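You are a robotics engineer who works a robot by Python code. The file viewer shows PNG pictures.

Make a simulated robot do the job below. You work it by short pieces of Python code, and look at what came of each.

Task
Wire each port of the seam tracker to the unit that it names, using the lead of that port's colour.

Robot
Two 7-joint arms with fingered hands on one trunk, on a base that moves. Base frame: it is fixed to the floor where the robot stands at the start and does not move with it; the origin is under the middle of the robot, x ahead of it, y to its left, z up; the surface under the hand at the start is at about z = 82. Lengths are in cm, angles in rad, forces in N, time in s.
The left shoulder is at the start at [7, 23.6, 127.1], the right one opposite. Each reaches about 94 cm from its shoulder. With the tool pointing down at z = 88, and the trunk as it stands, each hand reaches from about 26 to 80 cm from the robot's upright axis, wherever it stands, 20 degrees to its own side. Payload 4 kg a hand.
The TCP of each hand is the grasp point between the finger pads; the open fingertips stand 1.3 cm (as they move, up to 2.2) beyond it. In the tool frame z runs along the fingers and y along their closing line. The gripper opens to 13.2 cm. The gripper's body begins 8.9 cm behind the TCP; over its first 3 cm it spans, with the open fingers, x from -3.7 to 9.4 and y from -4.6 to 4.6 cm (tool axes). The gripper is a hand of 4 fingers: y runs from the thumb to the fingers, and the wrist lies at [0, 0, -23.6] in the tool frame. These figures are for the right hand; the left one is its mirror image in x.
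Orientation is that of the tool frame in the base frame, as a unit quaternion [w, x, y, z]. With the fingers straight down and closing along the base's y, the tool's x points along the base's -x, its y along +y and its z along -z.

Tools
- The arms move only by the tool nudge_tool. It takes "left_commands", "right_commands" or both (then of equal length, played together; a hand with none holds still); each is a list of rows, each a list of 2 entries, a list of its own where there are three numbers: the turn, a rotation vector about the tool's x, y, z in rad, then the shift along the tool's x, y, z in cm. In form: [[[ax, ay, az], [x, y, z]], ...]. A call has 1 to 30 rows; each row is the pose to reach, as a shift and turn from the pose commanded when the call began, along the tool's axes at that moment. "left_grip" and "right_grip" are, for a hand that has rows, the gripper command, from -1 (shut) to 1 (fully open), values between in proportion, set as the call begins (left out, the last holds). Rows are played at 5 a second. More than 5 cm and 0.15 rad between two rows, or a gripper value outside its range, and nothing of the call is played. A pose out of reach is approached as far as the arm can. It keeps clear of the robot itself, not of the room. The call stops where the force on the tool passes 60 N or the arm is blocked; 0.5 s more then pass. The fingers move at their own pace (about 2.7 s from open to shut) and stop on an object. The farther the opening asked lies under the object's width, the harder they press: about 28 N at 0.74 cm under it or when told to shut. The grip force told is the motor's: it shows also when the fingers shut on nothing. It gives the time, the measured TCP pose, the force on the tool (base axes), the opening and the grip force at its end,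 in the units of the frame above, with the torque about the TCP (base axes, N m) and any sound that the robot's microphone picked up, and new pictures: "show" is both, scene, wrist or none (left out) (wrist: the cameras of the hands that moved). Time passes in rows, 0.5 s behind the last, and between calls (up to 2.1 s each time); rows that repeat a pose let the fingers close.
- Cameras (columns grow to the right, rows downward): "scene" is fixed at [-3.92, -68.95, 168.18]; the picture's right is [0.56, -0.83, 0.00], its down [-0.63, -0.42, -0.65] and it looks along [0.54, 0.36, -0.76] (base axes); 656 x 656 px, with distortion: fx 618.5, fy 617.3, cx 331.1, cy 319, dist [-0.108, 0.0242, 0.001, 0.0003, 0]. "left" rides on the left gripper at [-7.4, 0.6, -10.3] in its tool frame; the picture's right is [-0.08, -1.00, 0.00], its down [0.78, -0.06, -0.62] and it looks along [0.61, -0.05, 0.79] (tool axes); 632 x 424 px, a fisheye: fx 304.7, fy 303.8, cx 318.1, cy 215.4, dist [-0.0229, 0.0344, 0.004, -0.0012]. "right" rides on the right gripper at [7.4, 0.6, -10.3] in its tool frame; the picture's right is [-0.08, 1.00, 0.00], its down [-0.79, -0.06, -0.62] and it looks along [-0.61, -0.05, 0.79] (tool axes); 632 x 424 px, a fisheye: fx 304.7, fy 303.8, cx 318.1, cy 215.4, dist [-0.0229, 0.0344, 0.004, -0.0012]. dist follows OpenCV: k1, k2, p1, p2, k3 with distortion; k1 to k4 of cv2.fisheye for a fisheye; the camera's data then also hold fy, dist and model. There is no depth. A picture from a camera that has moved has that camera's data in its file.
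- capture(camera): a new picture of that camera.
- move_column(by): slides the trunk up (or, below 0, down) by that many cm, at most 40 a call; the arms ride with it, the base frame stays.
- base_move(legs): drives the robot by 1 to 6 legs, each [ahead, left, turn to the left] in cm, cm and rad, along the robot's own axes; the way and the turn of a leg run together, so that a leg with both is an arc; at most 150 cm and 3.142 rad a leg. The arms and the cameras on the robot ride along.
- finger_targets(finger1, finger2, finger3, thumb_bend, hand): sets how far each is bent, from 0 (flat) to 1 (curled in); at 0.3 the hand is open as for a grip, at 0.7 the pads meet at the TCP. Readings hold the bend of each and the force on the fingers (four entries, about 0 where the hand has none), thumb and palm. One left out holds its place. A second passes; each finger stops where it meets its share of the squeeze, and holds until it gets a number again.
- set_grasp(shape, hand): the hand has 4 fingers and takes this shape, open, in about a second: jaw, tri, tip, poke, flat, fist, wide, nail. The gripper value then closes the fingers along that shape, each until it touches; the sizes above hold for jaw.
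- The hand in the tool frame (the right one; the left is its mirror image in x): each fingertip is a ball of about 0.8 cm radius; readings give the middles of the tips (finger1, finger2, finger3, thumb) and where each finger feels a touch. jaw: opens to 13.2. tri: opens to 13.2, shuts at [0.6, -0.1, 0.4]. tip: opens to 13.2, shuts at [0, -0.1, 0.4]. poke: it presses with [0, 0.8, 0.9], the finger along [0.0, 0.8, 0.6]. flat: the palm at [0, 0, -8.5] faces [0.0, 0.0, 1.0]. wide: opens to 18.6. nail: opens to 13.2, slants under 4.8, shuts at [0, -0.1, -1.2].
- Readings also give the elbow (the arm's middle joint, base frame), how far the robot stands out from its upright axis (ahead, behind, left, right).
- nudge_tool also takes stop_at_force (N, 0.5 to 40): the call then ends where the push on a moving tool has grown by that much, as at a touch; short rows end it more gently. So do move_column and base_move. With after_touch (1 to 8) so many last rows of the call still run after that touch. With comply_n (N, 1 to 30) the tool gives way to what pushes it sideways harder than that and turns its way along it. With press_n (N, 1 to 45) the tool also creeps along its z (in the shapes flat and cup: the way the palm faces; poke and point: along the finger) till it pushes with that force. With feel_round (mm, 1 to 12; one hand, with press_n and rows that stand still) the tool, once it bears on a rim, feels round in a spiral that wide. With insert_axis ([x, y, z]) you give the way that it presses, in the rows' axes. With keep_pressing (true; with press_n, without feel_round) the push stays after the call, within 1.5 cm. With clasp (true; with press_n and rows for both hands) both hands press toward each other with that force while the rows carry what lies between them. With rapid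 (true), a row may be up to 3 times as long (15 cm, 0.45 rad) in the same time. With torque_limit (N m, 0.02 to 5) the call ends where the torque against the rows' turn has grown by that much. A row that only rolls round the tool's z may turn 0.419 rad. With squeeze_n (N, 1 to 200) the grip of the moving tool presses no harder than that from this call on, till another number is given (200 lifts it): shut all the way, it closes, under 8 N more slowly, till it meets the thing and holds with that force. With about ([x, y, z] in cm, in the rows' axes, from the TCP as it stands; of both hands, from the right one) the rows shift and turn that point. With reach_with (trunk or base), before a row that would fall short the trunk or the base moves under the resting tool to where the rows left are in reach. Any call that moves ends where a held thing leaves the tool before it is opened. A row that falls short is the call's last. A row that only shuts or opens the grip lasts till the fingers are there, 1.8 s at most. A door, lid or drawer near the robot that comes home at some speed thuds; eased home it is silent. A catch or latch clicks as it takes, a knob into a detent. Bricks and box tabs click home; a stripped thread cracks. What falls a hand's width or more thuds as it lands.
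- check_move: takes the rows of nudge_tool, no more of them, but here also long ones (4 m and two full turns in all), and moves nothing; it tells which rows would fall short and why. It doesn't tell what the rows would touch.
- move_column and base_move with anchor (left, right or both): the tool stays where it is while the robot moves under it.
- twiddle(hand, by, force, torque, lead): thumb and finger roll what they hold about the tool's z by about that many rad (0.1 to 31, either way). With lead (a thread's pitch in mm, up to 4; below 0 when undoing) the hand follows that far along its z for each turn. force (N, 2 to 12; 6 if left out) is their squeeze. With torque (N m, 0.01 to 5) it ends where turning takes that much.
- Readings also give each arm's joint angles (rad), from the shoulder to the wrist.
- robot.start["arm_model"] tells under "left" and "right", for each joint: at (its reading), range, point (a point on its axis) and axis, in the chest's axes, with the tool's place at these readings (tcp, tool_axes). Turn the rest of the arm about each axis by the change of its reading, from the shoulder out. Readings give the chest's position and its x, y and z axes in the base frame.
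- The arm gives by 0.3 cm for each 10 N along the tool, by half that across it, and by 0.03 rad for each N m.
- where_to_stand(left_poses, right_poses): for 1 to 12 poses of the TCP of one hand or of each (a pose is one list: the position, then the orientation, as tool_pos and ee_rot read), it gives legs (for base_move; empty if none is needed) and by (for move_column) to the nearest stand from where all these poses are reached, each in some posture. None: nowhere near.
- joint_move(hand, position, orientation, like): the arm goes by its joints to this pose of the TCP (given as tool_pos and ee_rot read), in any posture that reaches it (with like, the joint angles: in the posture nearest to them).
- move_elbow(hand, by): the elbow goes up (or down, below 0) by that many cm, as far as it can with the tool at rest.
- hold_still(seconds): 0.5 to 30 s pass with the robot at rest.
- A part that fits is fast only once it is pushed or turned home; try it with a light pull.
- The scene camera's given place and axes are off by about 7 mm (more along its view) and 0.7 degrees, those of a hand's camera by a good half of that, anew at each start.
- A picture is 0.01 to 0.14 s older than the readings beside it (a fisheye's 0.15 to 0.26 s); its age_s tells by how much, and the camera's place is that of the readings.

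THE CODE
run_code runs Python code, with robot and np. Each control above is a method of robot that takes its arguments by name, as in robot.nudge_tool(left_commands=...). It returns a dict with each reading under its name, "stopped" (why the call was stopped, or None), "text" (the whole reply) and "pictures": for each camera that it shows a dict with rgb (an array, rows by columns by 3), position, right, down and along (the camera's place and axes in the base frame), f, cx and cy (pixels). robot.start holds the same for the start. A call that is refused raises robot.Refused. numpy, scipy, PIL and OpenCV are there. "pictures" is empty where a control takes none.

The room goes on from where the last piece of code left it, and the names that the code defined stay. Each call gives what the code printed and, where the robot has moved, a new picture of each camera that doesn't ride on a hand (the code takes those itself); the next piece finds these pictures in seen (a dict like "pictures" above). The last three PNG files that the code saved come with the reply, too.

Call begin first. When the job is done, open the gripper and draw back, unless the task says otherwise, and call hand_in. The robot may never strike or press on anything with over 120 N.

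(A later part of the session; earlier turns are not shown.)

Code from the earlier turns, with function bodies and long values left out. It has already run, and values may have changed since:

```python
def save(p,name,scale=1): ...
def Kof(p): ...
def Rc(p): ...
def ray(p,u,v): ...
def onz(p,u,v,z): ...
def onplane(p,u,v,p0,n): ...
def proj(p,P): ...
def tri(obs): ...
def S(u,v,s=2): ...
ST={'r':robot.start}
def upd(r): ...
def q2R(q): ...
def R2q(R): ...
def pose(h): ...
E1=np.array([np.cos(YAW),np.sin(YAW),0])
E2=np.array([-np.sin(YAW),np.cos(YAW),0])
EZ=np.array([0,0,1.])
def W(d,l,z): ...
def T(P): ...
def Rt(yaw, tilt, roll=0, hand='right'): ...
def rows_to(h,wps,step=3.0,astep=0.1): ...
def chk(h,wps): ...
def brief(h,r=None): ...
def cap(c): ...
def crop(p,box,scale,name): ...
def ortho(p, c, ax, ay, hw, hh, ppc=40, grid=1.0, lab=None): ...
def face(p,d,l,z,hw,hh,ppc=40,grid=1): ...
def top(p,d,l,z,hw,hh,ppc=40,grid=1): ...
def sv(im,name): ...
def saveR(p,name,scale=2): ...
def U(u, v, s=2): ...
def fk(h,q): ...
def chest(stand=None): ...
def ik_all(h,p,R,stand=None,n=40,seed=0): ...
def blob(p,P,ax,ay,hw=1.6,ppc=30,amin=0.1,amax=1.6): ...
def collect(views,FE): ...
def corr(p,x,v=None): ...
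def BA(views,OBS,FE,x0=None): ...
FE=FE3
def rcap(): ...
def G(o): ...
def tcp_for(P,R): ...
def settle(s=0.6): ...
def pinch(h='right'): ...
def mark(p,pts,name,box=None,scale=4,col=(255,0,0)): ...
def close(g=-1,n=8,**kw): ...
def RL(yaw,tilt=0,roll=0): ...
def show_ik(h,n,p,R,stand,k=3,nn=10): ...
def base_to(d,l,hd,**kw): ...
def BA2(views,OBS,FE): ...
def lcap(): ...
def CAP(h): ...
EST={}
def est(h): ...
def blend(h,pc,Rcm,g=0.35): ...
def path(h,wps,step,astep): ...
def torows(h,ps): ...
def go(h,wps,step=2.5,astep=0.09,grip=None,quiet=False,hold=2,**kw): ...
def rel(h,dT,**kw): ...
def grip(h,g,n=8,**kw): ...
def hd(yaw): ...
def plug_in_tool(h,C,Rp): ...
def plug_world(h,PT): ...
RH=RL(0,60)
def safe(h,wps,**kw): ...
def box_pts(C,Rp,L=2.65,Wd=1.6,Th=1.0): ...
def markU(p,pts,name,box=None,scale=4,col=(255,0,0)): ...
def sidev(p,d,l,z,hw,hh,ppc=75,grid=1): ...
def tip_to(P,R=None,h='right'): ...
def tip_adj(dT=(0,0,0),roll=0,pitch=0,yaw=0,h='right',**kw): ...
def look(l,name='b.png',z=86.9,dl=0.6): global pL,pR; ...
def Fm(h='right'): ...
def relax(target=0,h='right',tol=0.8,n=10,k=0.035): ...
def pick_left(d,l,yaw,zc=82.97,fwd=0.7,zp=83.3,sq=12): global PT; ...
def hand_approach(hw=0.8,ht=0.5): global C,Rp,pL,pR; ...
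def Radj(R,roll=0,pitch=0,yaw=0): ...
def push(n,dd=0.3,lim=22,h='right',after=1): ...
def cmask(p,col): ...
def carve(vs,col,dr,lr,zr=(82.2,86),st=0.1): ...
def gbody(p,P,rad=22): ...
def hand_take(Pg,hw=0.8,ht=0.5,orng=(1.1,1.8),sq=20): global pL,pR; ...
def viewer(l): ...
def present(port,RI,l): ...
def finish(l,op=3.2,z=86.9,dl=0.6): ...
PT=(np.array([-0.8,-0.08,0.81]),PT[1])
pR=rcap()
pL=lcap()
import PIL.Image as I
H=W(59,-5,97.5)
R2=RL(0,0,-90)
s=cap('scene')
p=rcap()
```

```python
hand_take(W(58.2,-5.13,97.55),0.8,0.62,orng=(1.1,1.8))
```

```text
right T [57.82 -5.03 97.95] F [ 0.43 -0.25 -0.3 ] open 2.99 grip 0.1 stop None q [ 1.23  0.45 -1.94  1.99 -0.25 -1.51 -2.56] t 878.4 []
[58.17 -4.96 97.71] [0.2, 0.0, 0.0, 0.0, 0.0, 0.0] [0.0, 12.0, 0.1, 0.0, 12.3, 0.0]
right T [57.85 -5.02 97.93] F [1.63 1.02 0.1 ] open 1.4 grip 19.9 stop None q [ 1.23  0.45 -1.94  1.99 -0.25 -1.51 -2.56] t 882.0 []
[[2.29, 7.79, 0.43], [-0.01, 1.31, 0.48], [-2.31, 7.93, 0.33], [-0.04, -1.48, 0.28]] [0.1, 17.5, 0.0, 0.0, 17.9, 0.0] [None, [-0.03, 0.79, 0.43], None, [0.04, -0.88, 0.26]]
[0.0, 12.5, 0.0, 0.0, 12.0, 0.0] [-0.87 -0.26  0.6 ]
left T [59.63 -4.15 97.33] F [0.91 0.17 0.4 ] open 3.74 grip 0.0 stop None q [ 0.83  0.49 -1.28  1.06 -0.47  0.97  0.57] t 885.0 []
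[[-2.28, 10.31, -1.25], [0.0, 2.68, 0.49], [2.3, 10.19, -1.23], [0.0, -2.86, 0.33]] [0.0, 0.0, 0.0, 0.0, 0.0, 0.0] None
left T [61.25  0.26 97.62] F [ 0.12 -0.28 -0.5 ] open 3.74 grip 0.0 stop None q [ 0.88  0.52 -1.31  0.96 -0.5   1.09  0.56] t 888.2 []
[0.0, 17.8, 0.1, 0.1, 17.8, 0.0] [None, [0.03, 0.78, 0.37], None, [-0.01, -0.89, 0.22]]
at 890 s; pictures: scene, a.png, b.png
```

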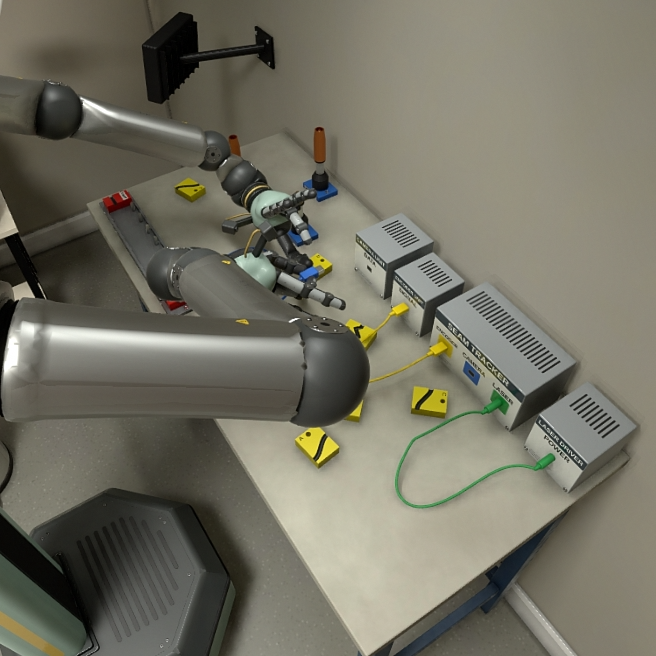

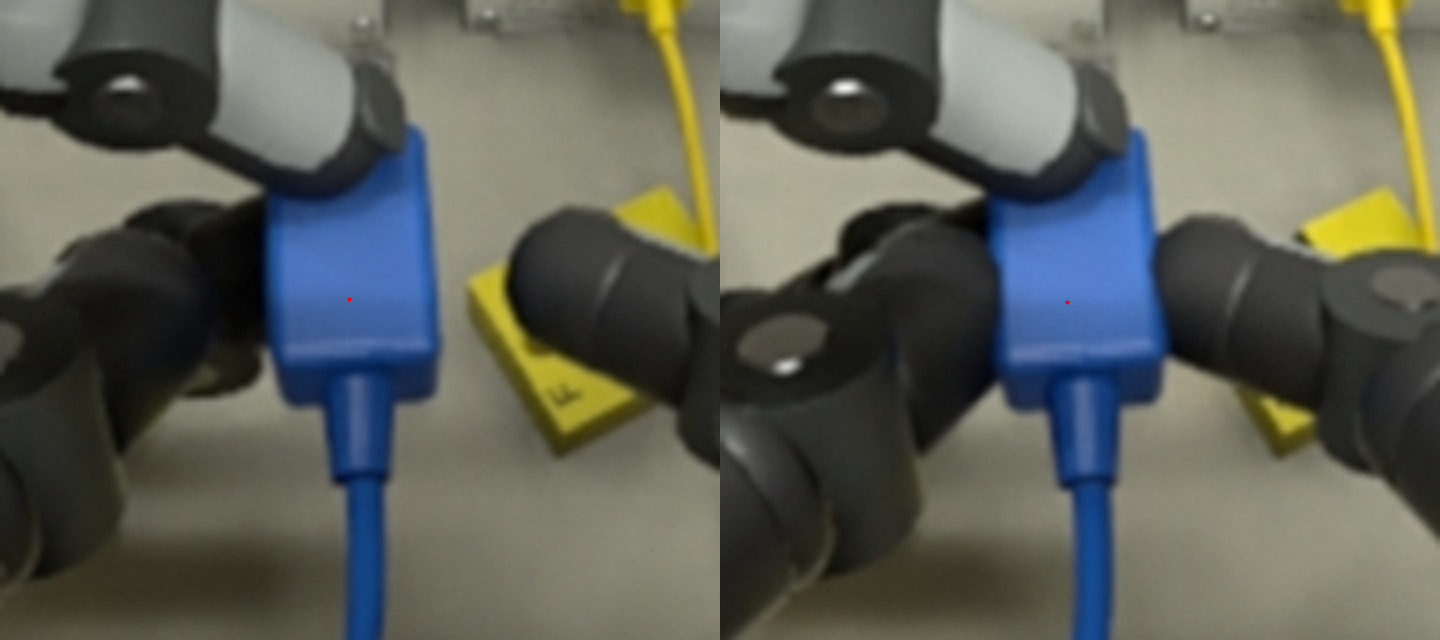

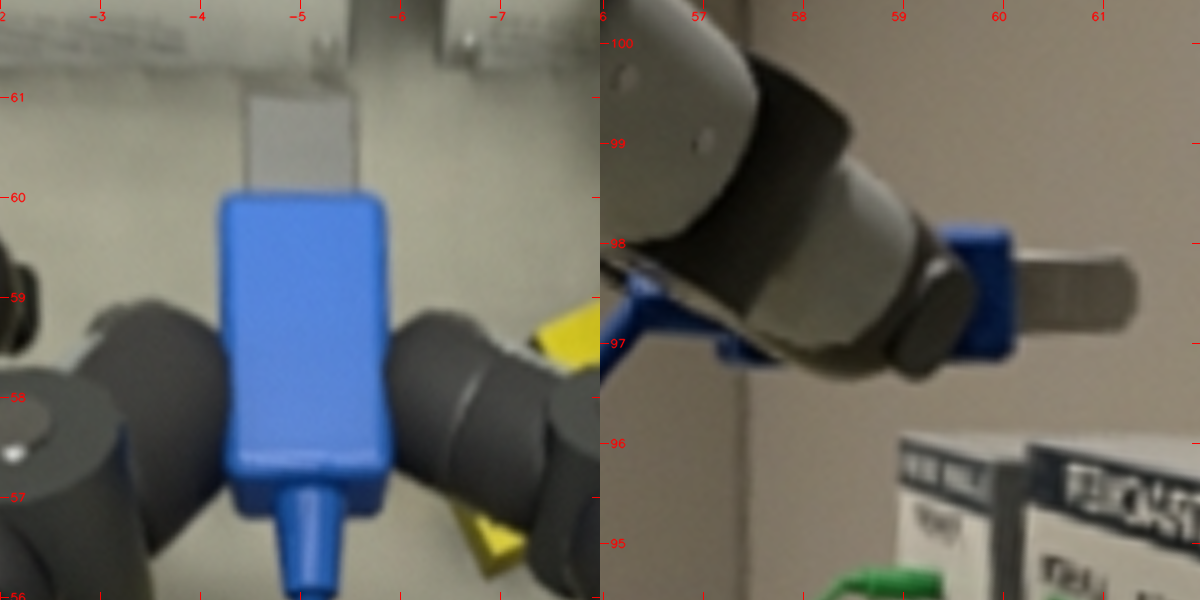

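```python
TIP=plug_in_tool('right',W(61.3,-4.98,97.5),np.array([E1,E2,EZ]).T)
print(ST['r']['right_fingertips'])
safe('left',[(W(61,8,102),RL(0,0,-80)),(W(60,19,104),RL(-40,10,-35)),(W(63,19,100),RL(-85,22))],step=2,astep=0.09,grip=G(9),stop_at_force=6)
RI=Radj(RH,yaw=-1.8); port=FE['data']
safe('right',[tip_to(port-E1*6+EZ*4.5,RI)],step=1.0,stop_at_force=4); settle()
save(rcap(),'a.png',1.5); save(lcap(),'b.png',1.5)
```

```text
[[2.27, 10.24, -1.34], [0.03, 1.35, 0.53], [-2.33, 10.31, -1.26], [-0.04, -1.48, 0.28]]
left T [63.01 18.94 99.89] F [0.49 0.64 1.3 ] open 8.9 grip 0.1 stop None q [ 1.8   0.68 -2.21  1.45 -0.78  0.47 -0.6 ] t 901.0 []
right T [65.22 -0.54 91.75] F [ 0.39 -0.16 -0.4 ] open 10.63 grip 17.6 stop None q [ 1.19  0.23 -1.98  1.56 -0.18 -1.33 -2.55] t 905.9 []
at 907 s; pictures: scene, a.png, b.png
```

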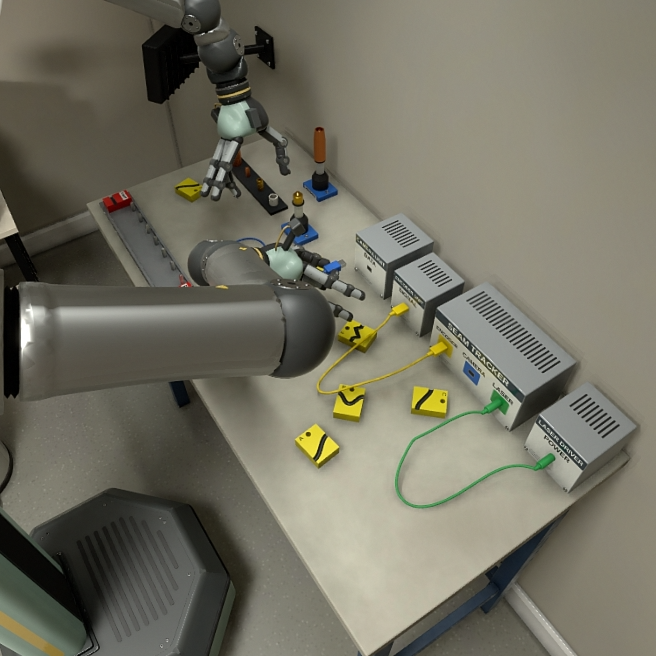

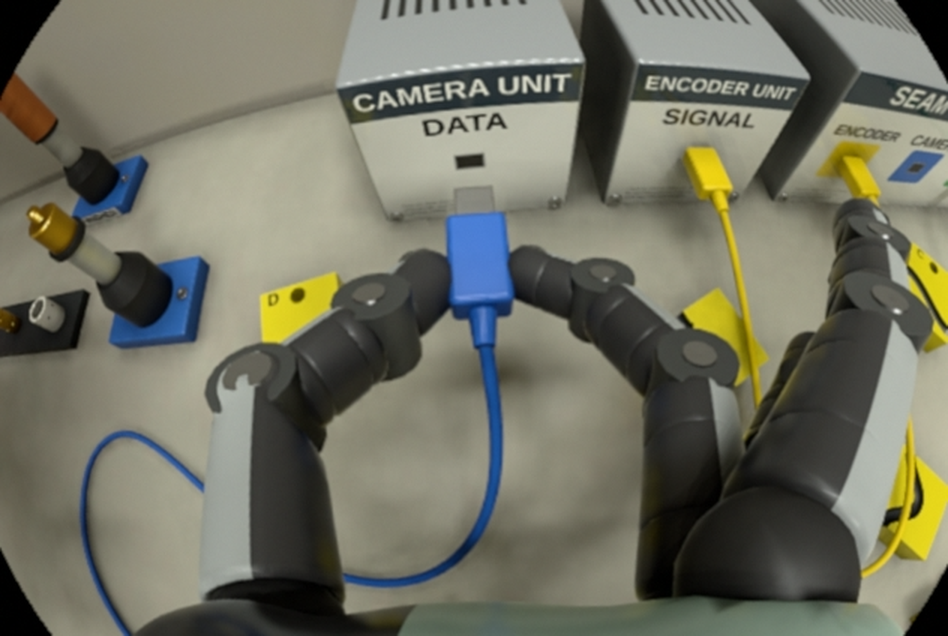

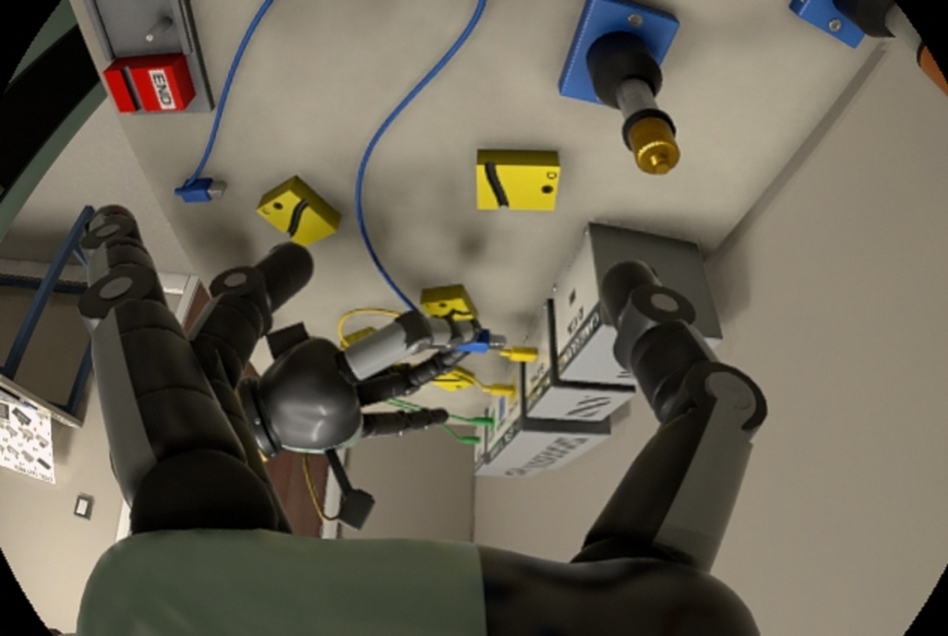

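```python
safe('right',[tip_to(port-E1*1.2,RI)],step=0.8,stop_at_force=3)
safe('left',[(W(65.5,14.5,97.5),RL(-85,28))],step=2,stop_at_force=4); settle()
tip_adj((0.7,0,-0.08),step=0.2,stop_at_force=3); settle()
print(ST['r']['right_finger forces'])
look(-0.53,'a.png',z=87.1,dl=0.58); save(pR,'b.png',1.5)
```

```text
right T [70.07 -0.49 86.86] F [-0.26  0.87  0.2 ] open 10.63 grip 17.5 stop None q [ 1.16  0.12 -2.06  1.26 -0.12 -1.13 -2.53] t 909.9 []
left T [65.64 14.39 97.49] F [ 0.   0.  -0.1] open 8.9 grip 0.0 stop None q [ 1.68  0.6  -2.14  1.32 -0.69  0.52 -0.59] t 912.8 []
right T [70.69 -0.42 86.9 ] F [-0.22  0.01  0.1 ] open 10.63 grip 17.9 stop None q [ 1.16  0.11 -2.06  1.24 -0.13 -1.12 -2.53] t 914.9 []
[0.1, 17.8, 0.0, 0.0, 17.8, 0.0]
at 916 s; pictures: scene, a.png, b.png
```

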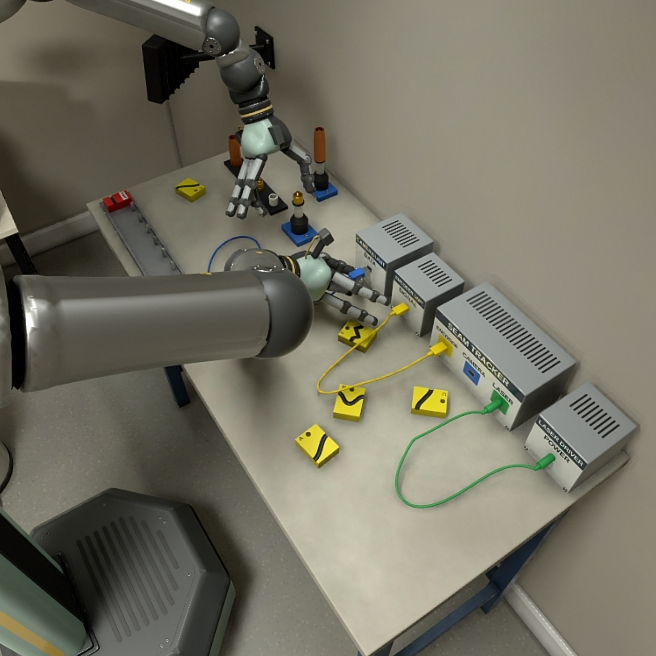

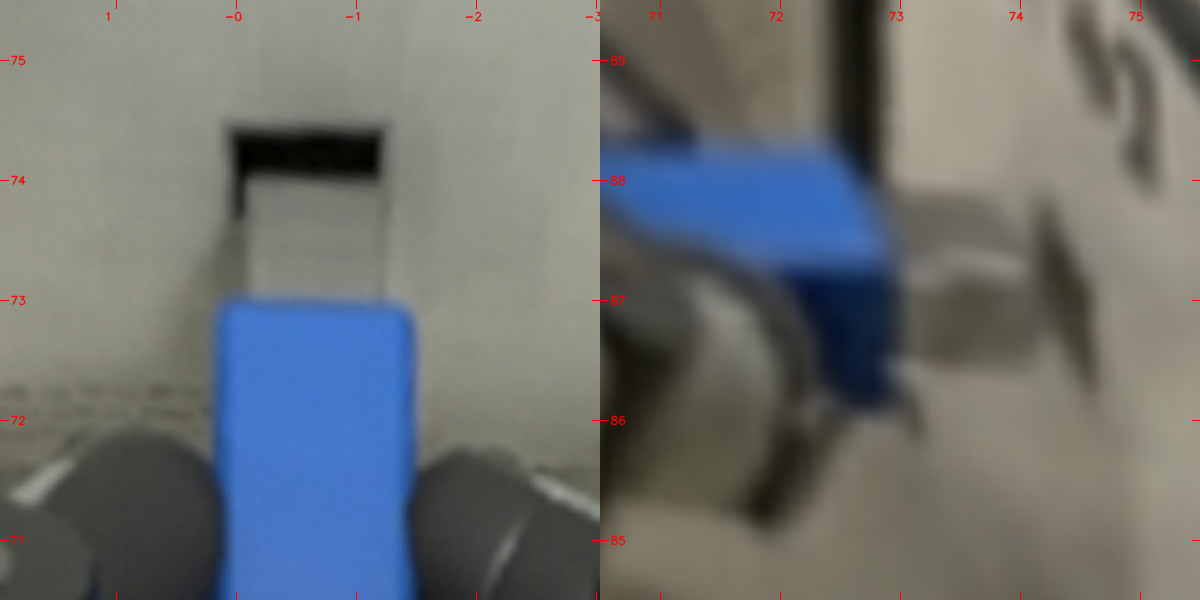

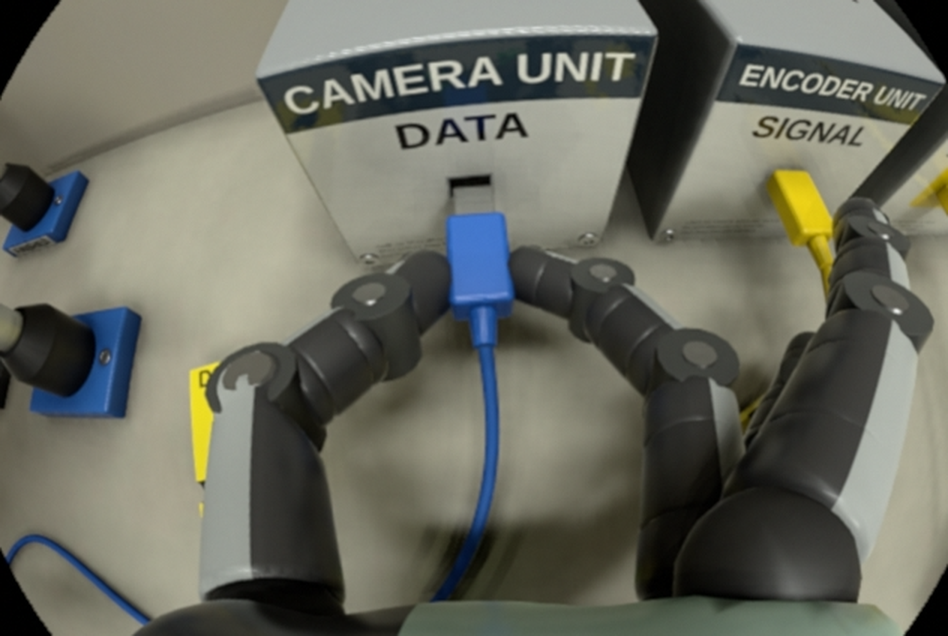

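```python
tip_adj((0.1,0.07,-0.1),step=0.1)
tip_adj((0.8,0,0),step=0.1,stop_at_force=4); settle(); print(Fm())
look(-0.53,'a.png',z=87.1,dl=0.58)
```

```text
right T [70.83 -0.47 86.91] F [-0.18  0.68  0.2 ] open 10.63 grip 17.5 stop None q [ 1.16  0.11 -2.06  1.23 -0.12 -1.11 -2.53] t 916.4 []
right T [71.43 -0.44 86.85] F [-2.69 -0.82  0.5 ] open 10.62 grip 18.2 stop stopped in row 11 (right hand): the force on the tool changed by as much as was asked; the commanded pose now lies on the row's line, as far along as the tool got q [ 1.16  0.1  -2.05  1.21 -0.13 -1.1  -2.53] t 919.0 []
[-3.22 -0.68  0.06]
at 920 s; pictures: scene, a.png
```

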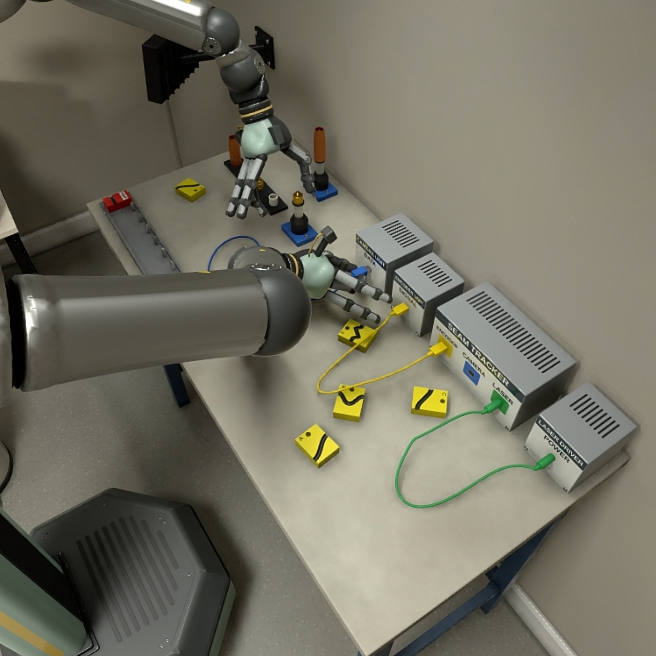

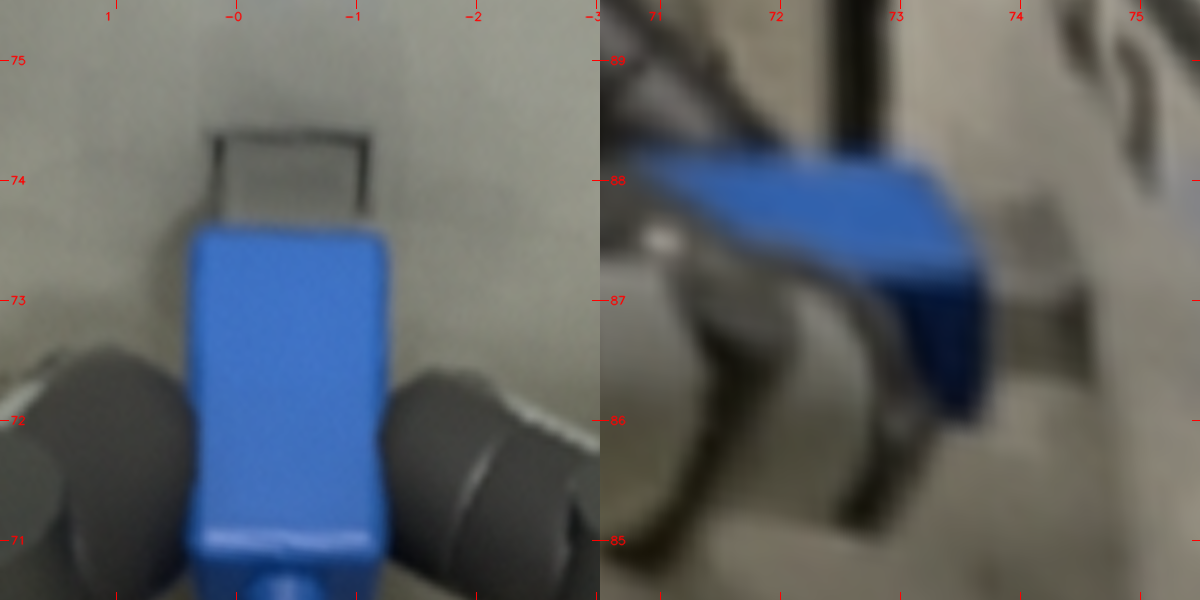

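```python
s=push(8,lim=17); print(s); look(-0.53,'a.png',z=87.3,dl=0.8); save(pR,'b.png',1.5)
```

```text
tcp [71.55 -0.34 86.8 ] F [-5.31 -0.66  0.42] [0.0, 19.0, 0.0, 0.1, 18.2, 0.0] None None
tcp [71.85 -0.5  86.83] F [-6.29 -0.84 -0.13] [0.0, 19.2, 0.0, 0.1, 18.1, 0.1] None None
tcp [71.96 -0.37 86.94] F [-11.08  -2.12  -0.03] [0.0, 21.0, 0.0, 0.0, 18.3, 0.0] None None
tcp [72.33 -0.3  86.88] F [-10.04  -1.73  -0.07] [0.1, 20.7, 0.0, 0.0, 18.9, 0.0] snap None
tcp [72.36 -0.36 86.83] F [-10.89  -1.86   0.2 ] [0.0, 20.8, 0.0, 0.0, 19.0, 0.1] None None
3
at 927 s; pictures: scene, a.png, b.png
```

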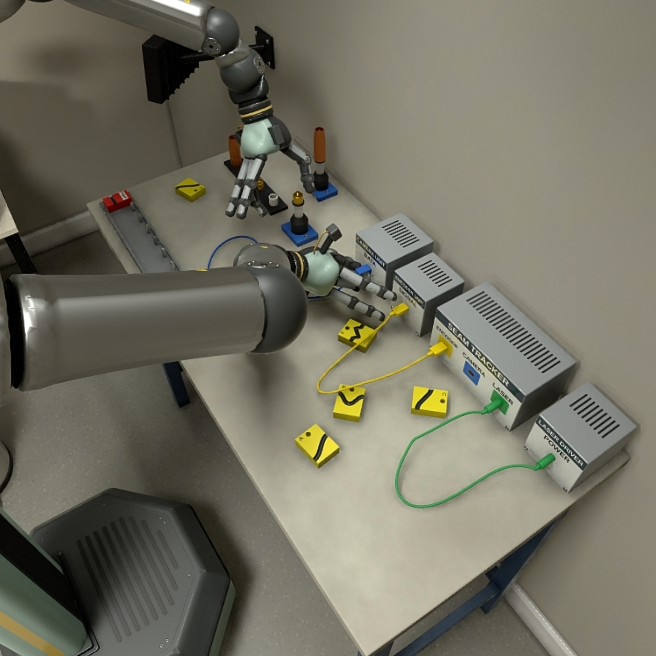

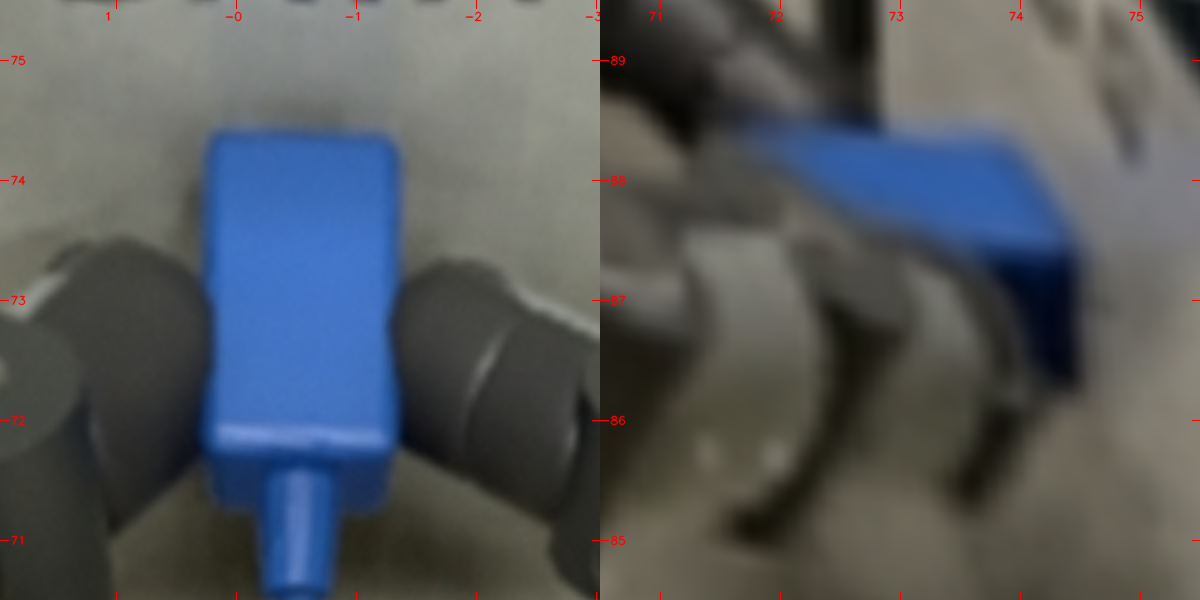

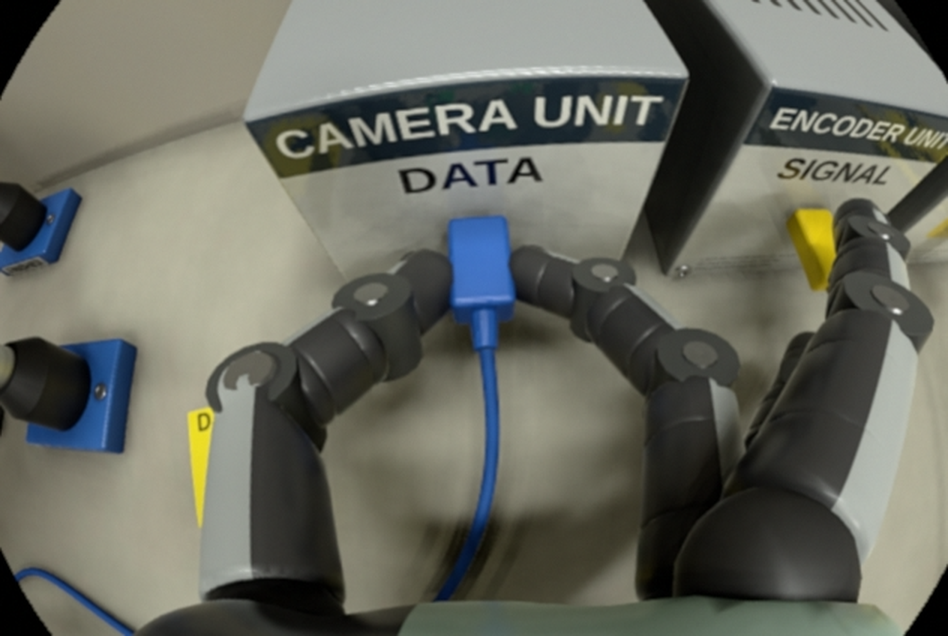

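```python
finish(-0.53,op=3.2,z=87.3,dl=0.8); save(pR,'a.png',1.5); save(pL,'c.png',1.5)
```

```text
F [-6.83 -1.53  0.77] tcp [72.34 -0.35 86.78] None
  F [-0.7   0.62  0.08] tcp [72.35 -0.46 86.86] None
  F [1.61 1.45 0.05] tcp [72.34 -0.47 86.89] None
  F [3.03 0.81 0.08] tcp [72.32 -0.46 86.88] None
  F [ 1.97  0.51 -0.11] tcp [72.32 -0.47 86.9 ] None
  F [ 0.65 -0.46 -0.27] tcp [72.41 -0.44 87.  ] None
right T [72.32 -0.34 87.  ] F [-1.05  1.19  0.  ] open 3.21 grip 0.0 stop None q [ 1.16  0.09 -2.05  1.18 -0.14 -1.07 -2.52] t 938.9 []
[[2.34, 10.35, -1.22], [-0.06, 2.42, 0.49], [-2.32, 10.2, -1.11], [0.0, -2.52, 0.42]] [0.0, 0.0, 0.0, 0.0, 0.0, 0.0] None
right T [69.34 -0.44 89.71] F [-0.   -0.76  0.1 ] open 3.21 grip 0.1 stop None q [ 1.2   0.16 -2.01  1.38 -0.19 -1.19 -2.51] t 941.1 []
at 942 s; pictures: scene, b.png, a.png, c.png
```

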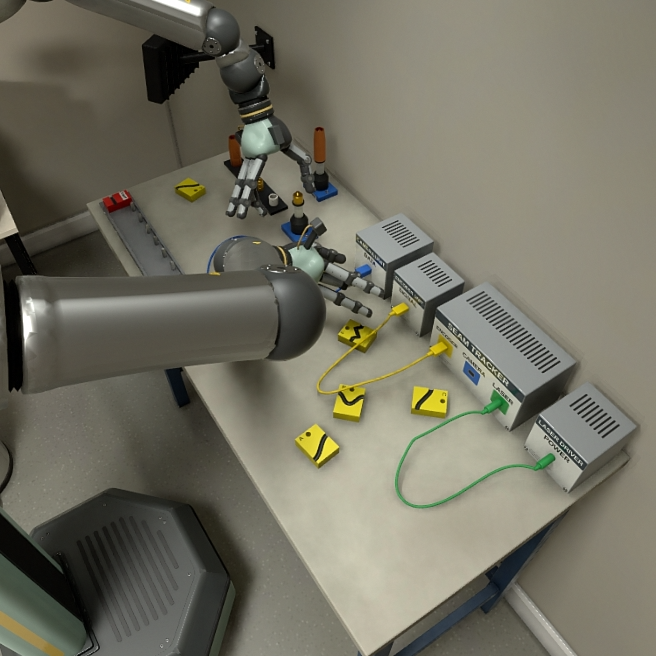

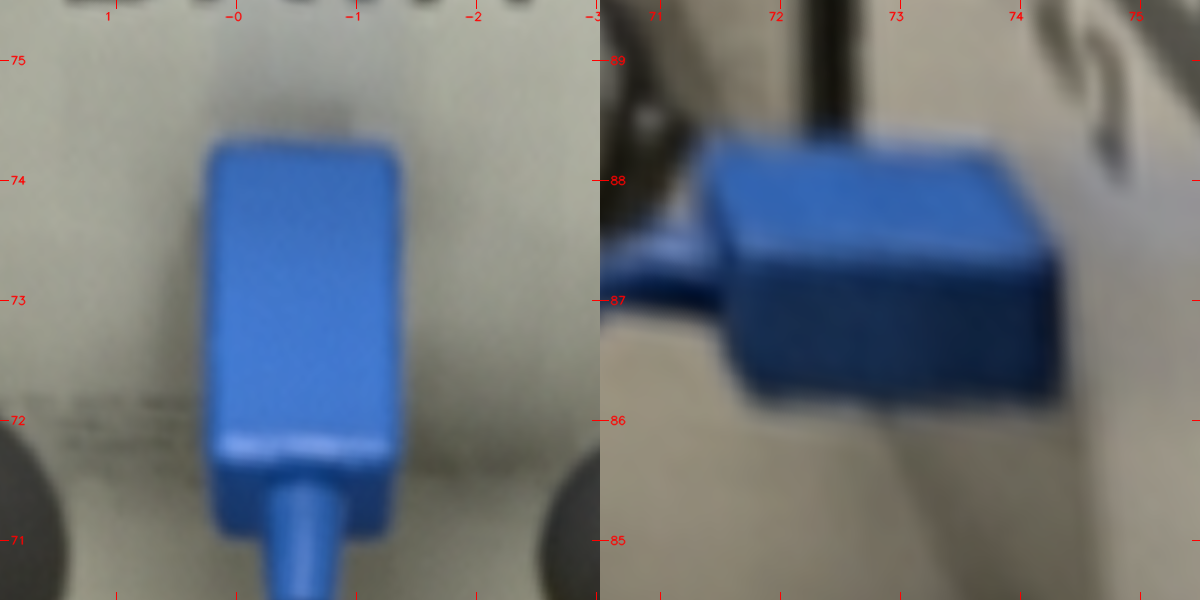

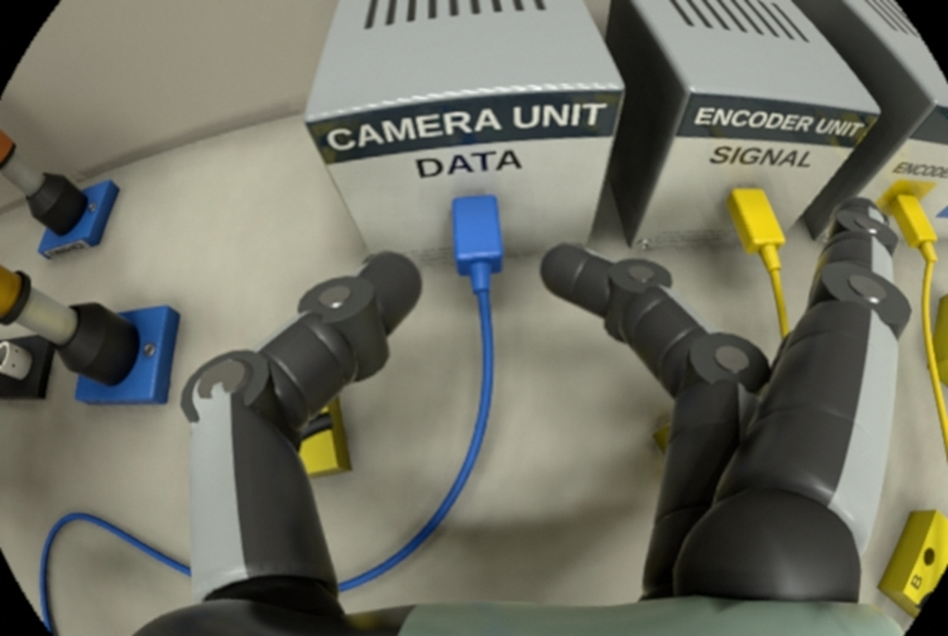

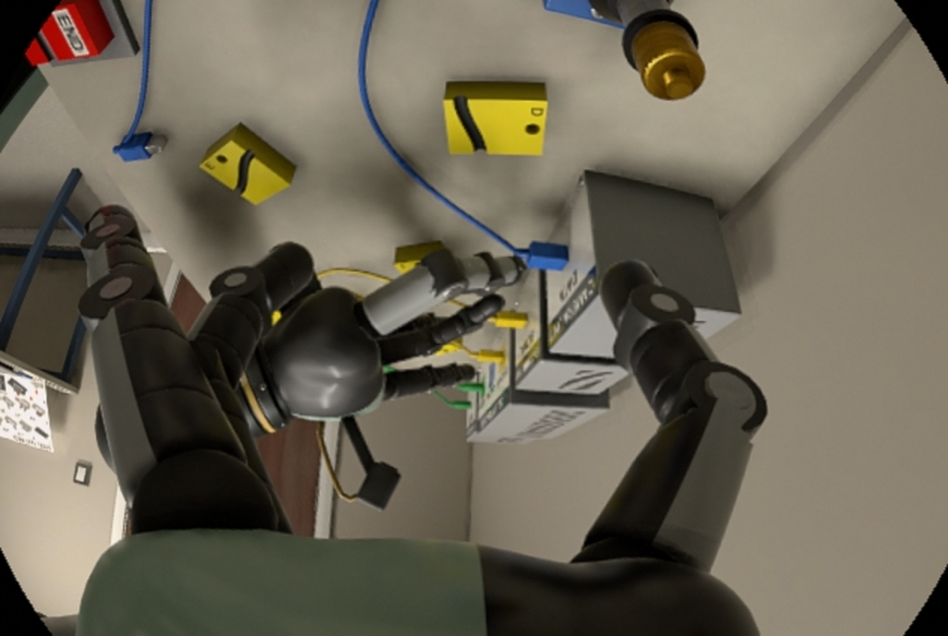

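```python
safe('right',[(W(65,-4,96),RH),(W(57,-22,104),RL(0,52))],step=2,stop_at_force=6)
safe('left',[(W(60,17,103),RL(-70,15)),(W(50,24,104),RL(0,0))],step=2,astep=0.1,grip=G(2.7),stop_at_force=6)
base_to(1.5,-27.5,0); EST.clear(); brief('left'); brief('right')
save(lcap(),'a.png',1.5)
```

```text
right T [ 56.88 -22.03 103.93] F [ 0.4 -0.7 -0.2] open 3.21 grip 0.0 stop None q [ 1.03  1.01 -1.38  2.29 -0.85 -1.19 -2.43] t 954.8 []
left T [ 50.15  23.75 104.17] F [ 0.05 -0.63  0.  ] open 2.76 grip 0.1 stop None q [ 1.91  0.84 -2.03  1.97 -1.29  0.12  1.09] t 963.6 []
base [  1.64 -27.53] -0.032903364259094556 None 135.96
left T [ 50.09  -1.76 104.11] F [ 0.67 -0.8  -0.6 ] open 2.76 grip 0.1 stop None q [ 1.91  0.84 -2.03  1.97 -1.29  0.12  1.09] t 966.0 []
right T [ 56.87 -47.48 103.89] F [-0.24 -0.21  0.1 ] open 3.21 grip 0.0 stop None q [ 1.03  1.   -1.37  2.29 -0.88 -1.19 -2.41] t 966.0 []
at 966 s; pictures: scene, a.png
```

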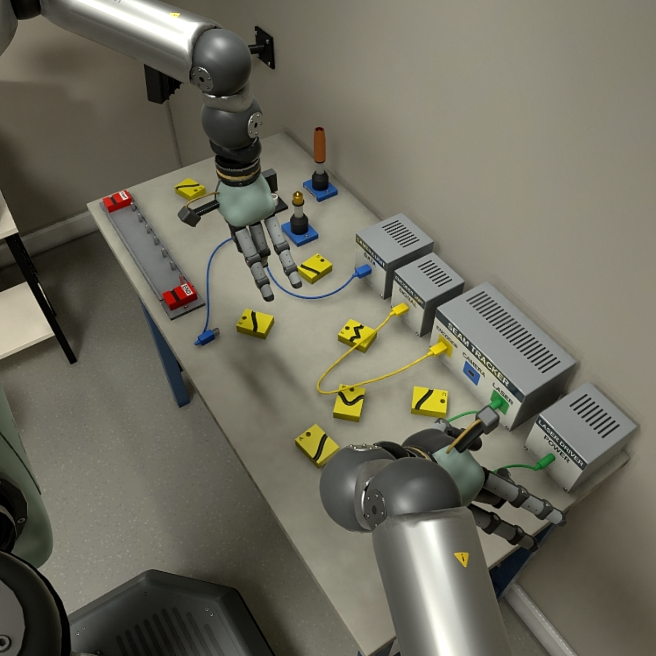

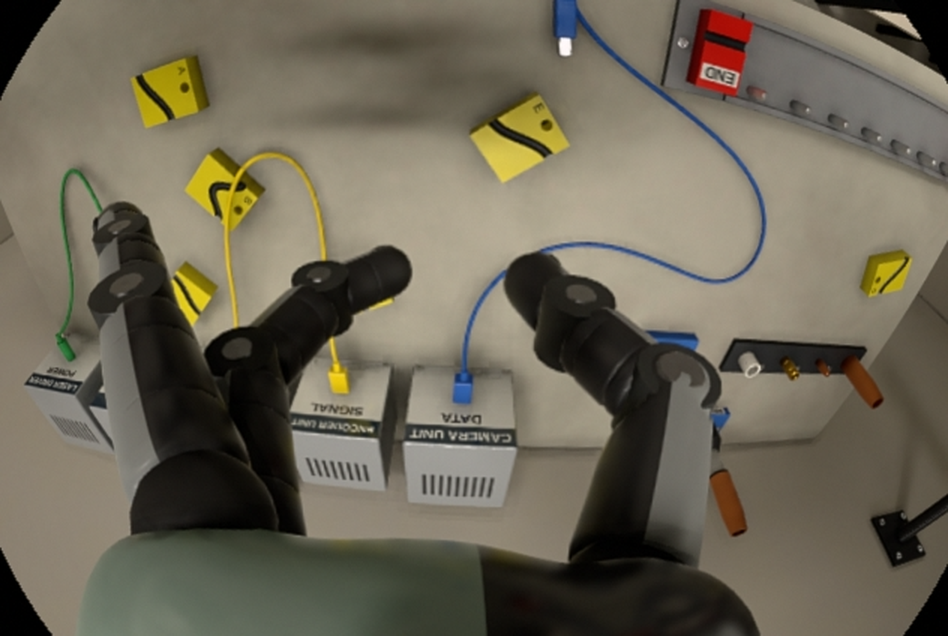

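```python
R=RL(0)
safe('left',[(tcp_for(W(43.2,4,96),R),R),(tcp_for(W(43.2,4,88),R),R)],step=1.5,stop_at_force=4); settle()
p=lcap(); sv(top(p,42.5,4,83.7,5,5,70),'a.png'); save(p,'b.png',1.5)
s=cap('scene'); I.fromarray(s['rgb'][280:400,140:290]).resize((1200,960),I.BICUBIC).save('c.png')
```

```text
left T [43.12  3.81 88.35] F [0.34 0.47 0.2 ] open 2.76 grip 0.1 stop None q [ 1.58  1.   -2.15  1.98 -1.03 -0.21  0.91] t 974.5 []
at 975 s; pictures: scene, a.png, b.png, c.png
```

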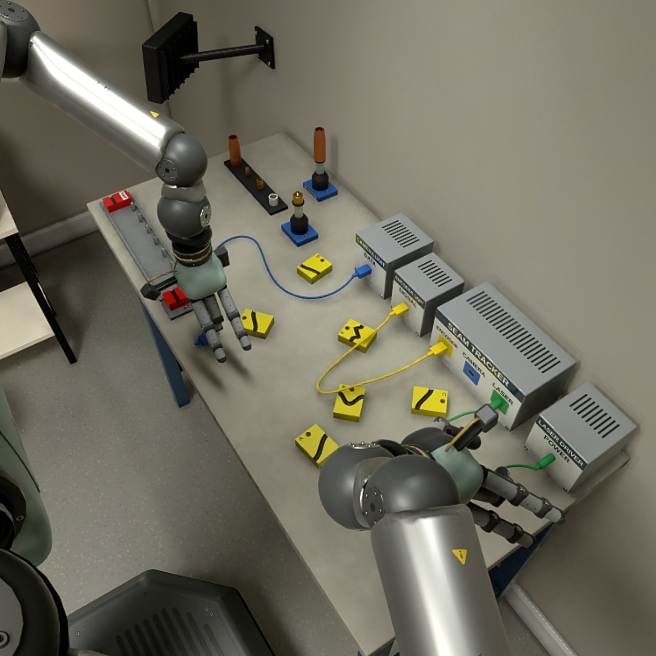

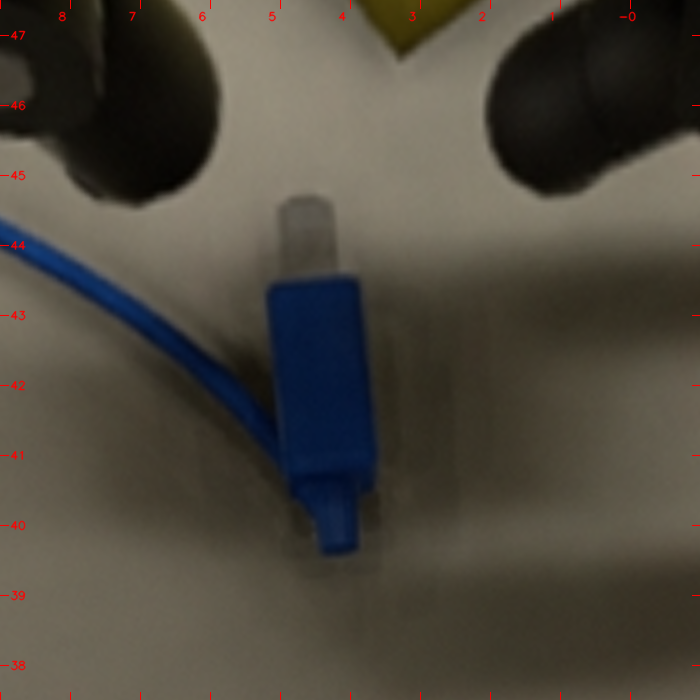

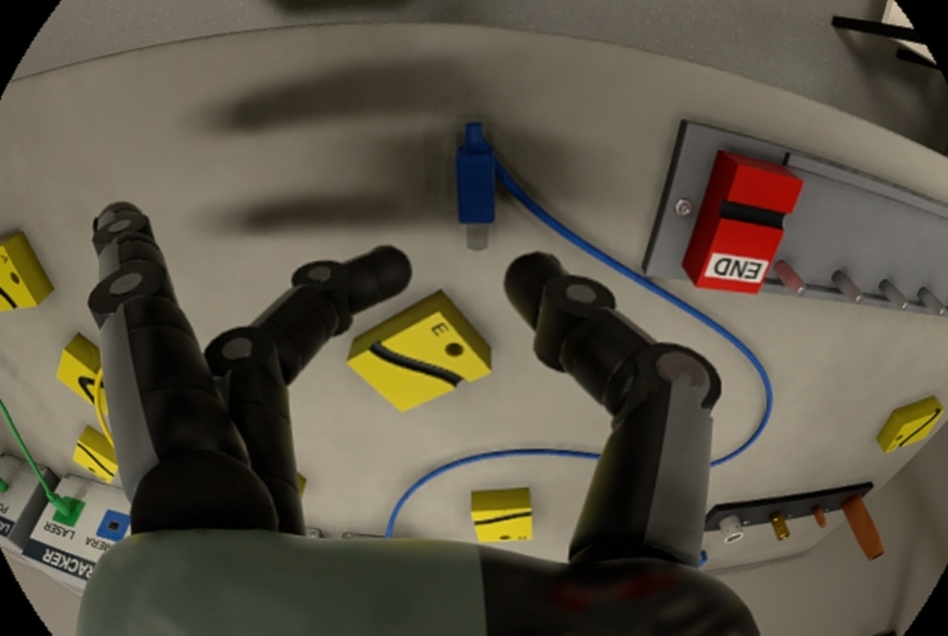

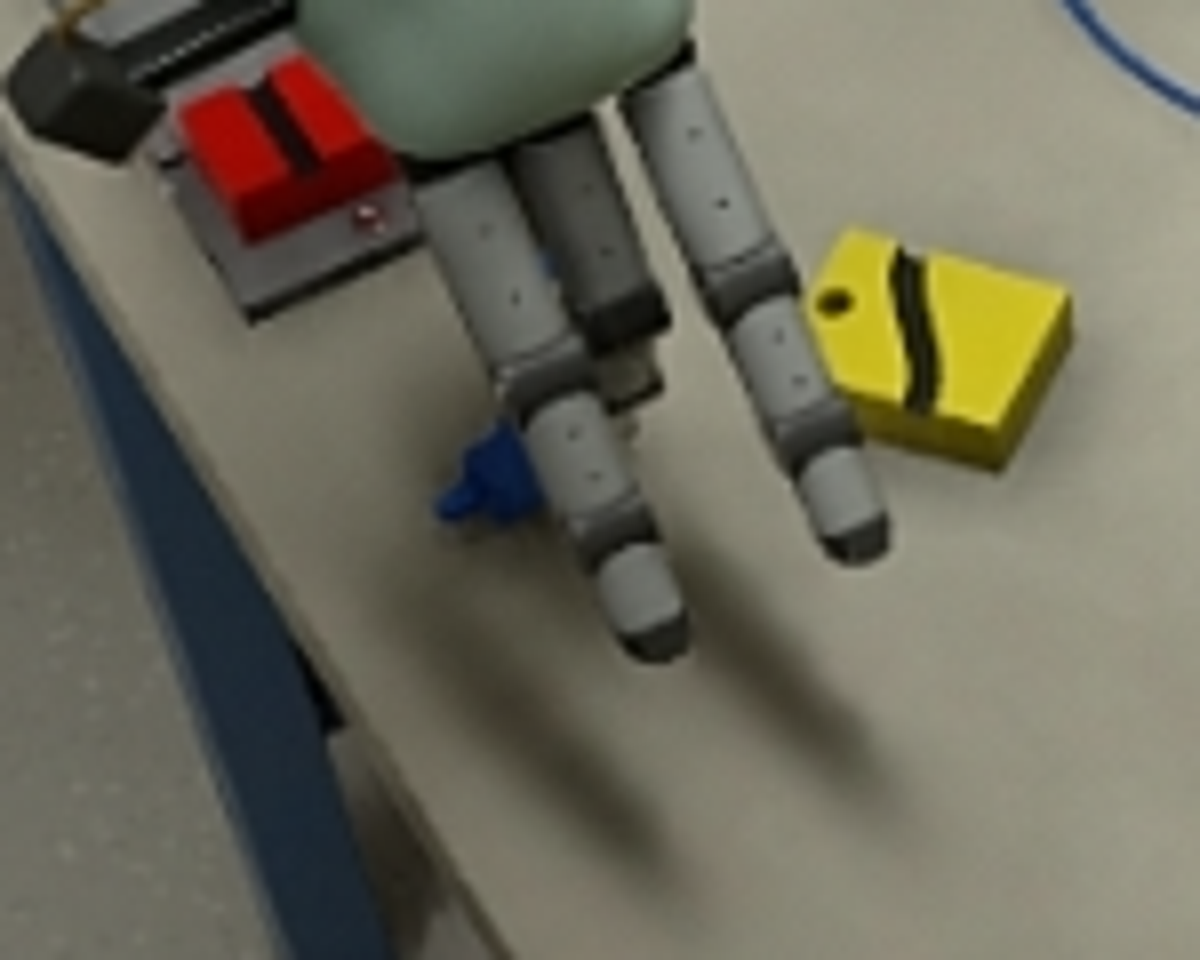

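```python
pick_left(42.13,4.40,4.9,zp=83.38)
```

```text
left T [42.99  4.43 83.81] F [ 0.17 -0.91  0.5 ] open 2.76 grip 0.1 stop None q [ 1.47  0.98 -2.15  1.89 -0.94 -0.26  0.93] t 977.7 []
[42.93  4.58 83.44] [42.83  4.46 83.38]
left T [43.    4.43 83.81] F [ 0.41  0.83 -1.  ] open 0.98 grip 11.8 stop None q [ 1.47  0.98 -2.15  1.89 -0.94 -0.26  0.93] t 980.1 []
[[-2.29, 8.41, 0.14], [0.03, 1.19, 0.38], [2.31, 8.41, 0.15], [0.02, -1.34, 0.29]] [0.0, 11.2, 0.0, 0.1, 11.1, 0.0] [None, [0.0, 0.68, 0.52], None, [-0.02, -0.71, 0.28]]
[-0.76 -0.08  0.84]
at 980 s; pictures: scene, a.png
```

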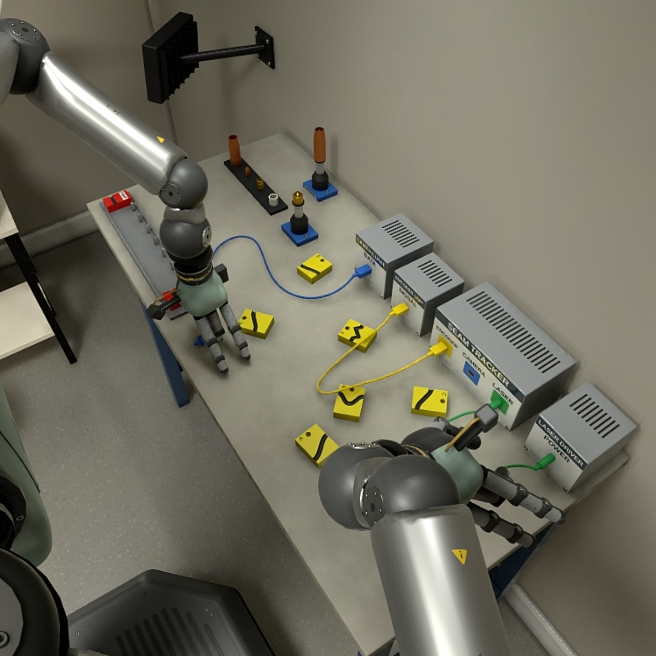

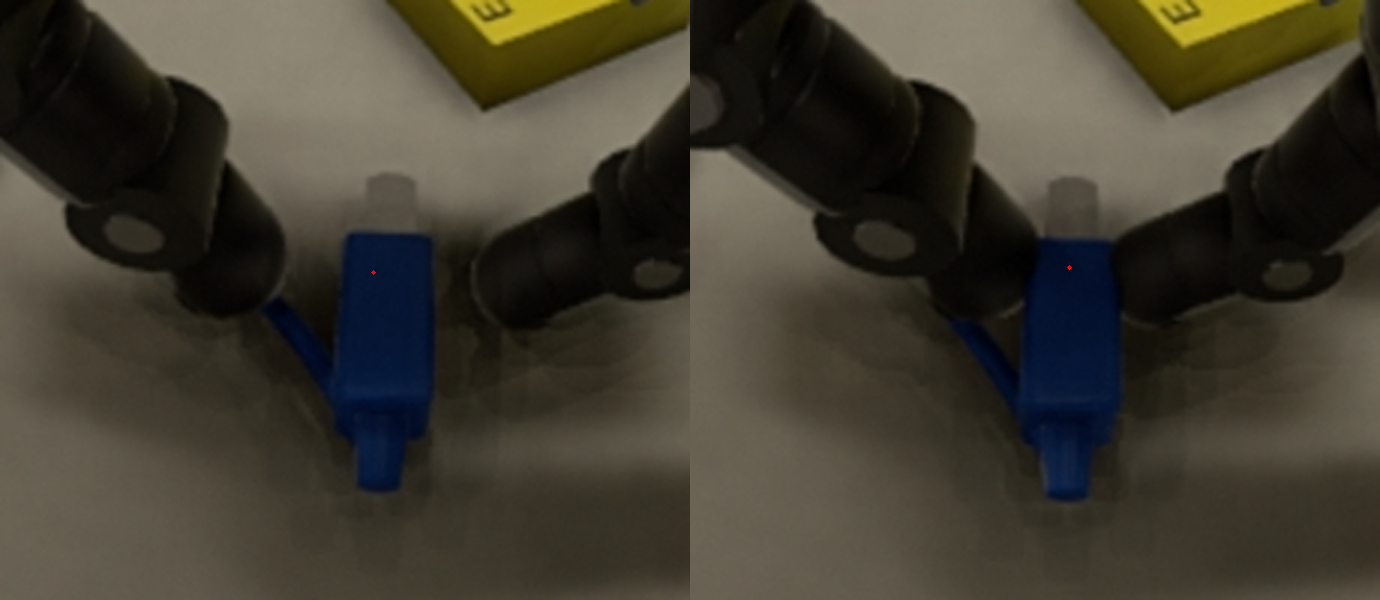

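```python
rel('left',(0,0,3),step=0.6,stop_at_force=5)
safe('left',[(W(46,4,101),RL(0)),(W(54,-10,104),RL(0,0,-20))],step=1.2,astep=0.07,stop_at_force=5); settle()
print(ST['r']['left_finger forces'],ST['r']['left_touch'])
save(lcap(),'a.png',1.5); s=cap('scene'); I.fromarray(s['rgb'][200:440,170:470]).resize((1200,960),I.BICUBIC).save('b.png')
```

```text
left T [42.93  4.53 86.84] F [ 0.19 -1.22  0.  ] open 0.98 grip 12.1 stop None q [ 1.52  1.02 -2.13  1.96 -1.01 -0.24  0.96] t 981.9 []
left T [ 53.84 -10.01 104.03] F [0.78 0.22 0.1 ] open 0.98 grip 12.3 stop None q [ 1.73  0.86 -1.85  1.83 -1.09  0.24  1.  ] t 994.9 []
[0.1, 11.2, 0.0, 0.0, 11.3, 0.0] [None, [0.02, 0.7, 0.56], None, [0.01, -0.75, 0.28]]
at 996 s; pictures: scene, a.png, b.png
```

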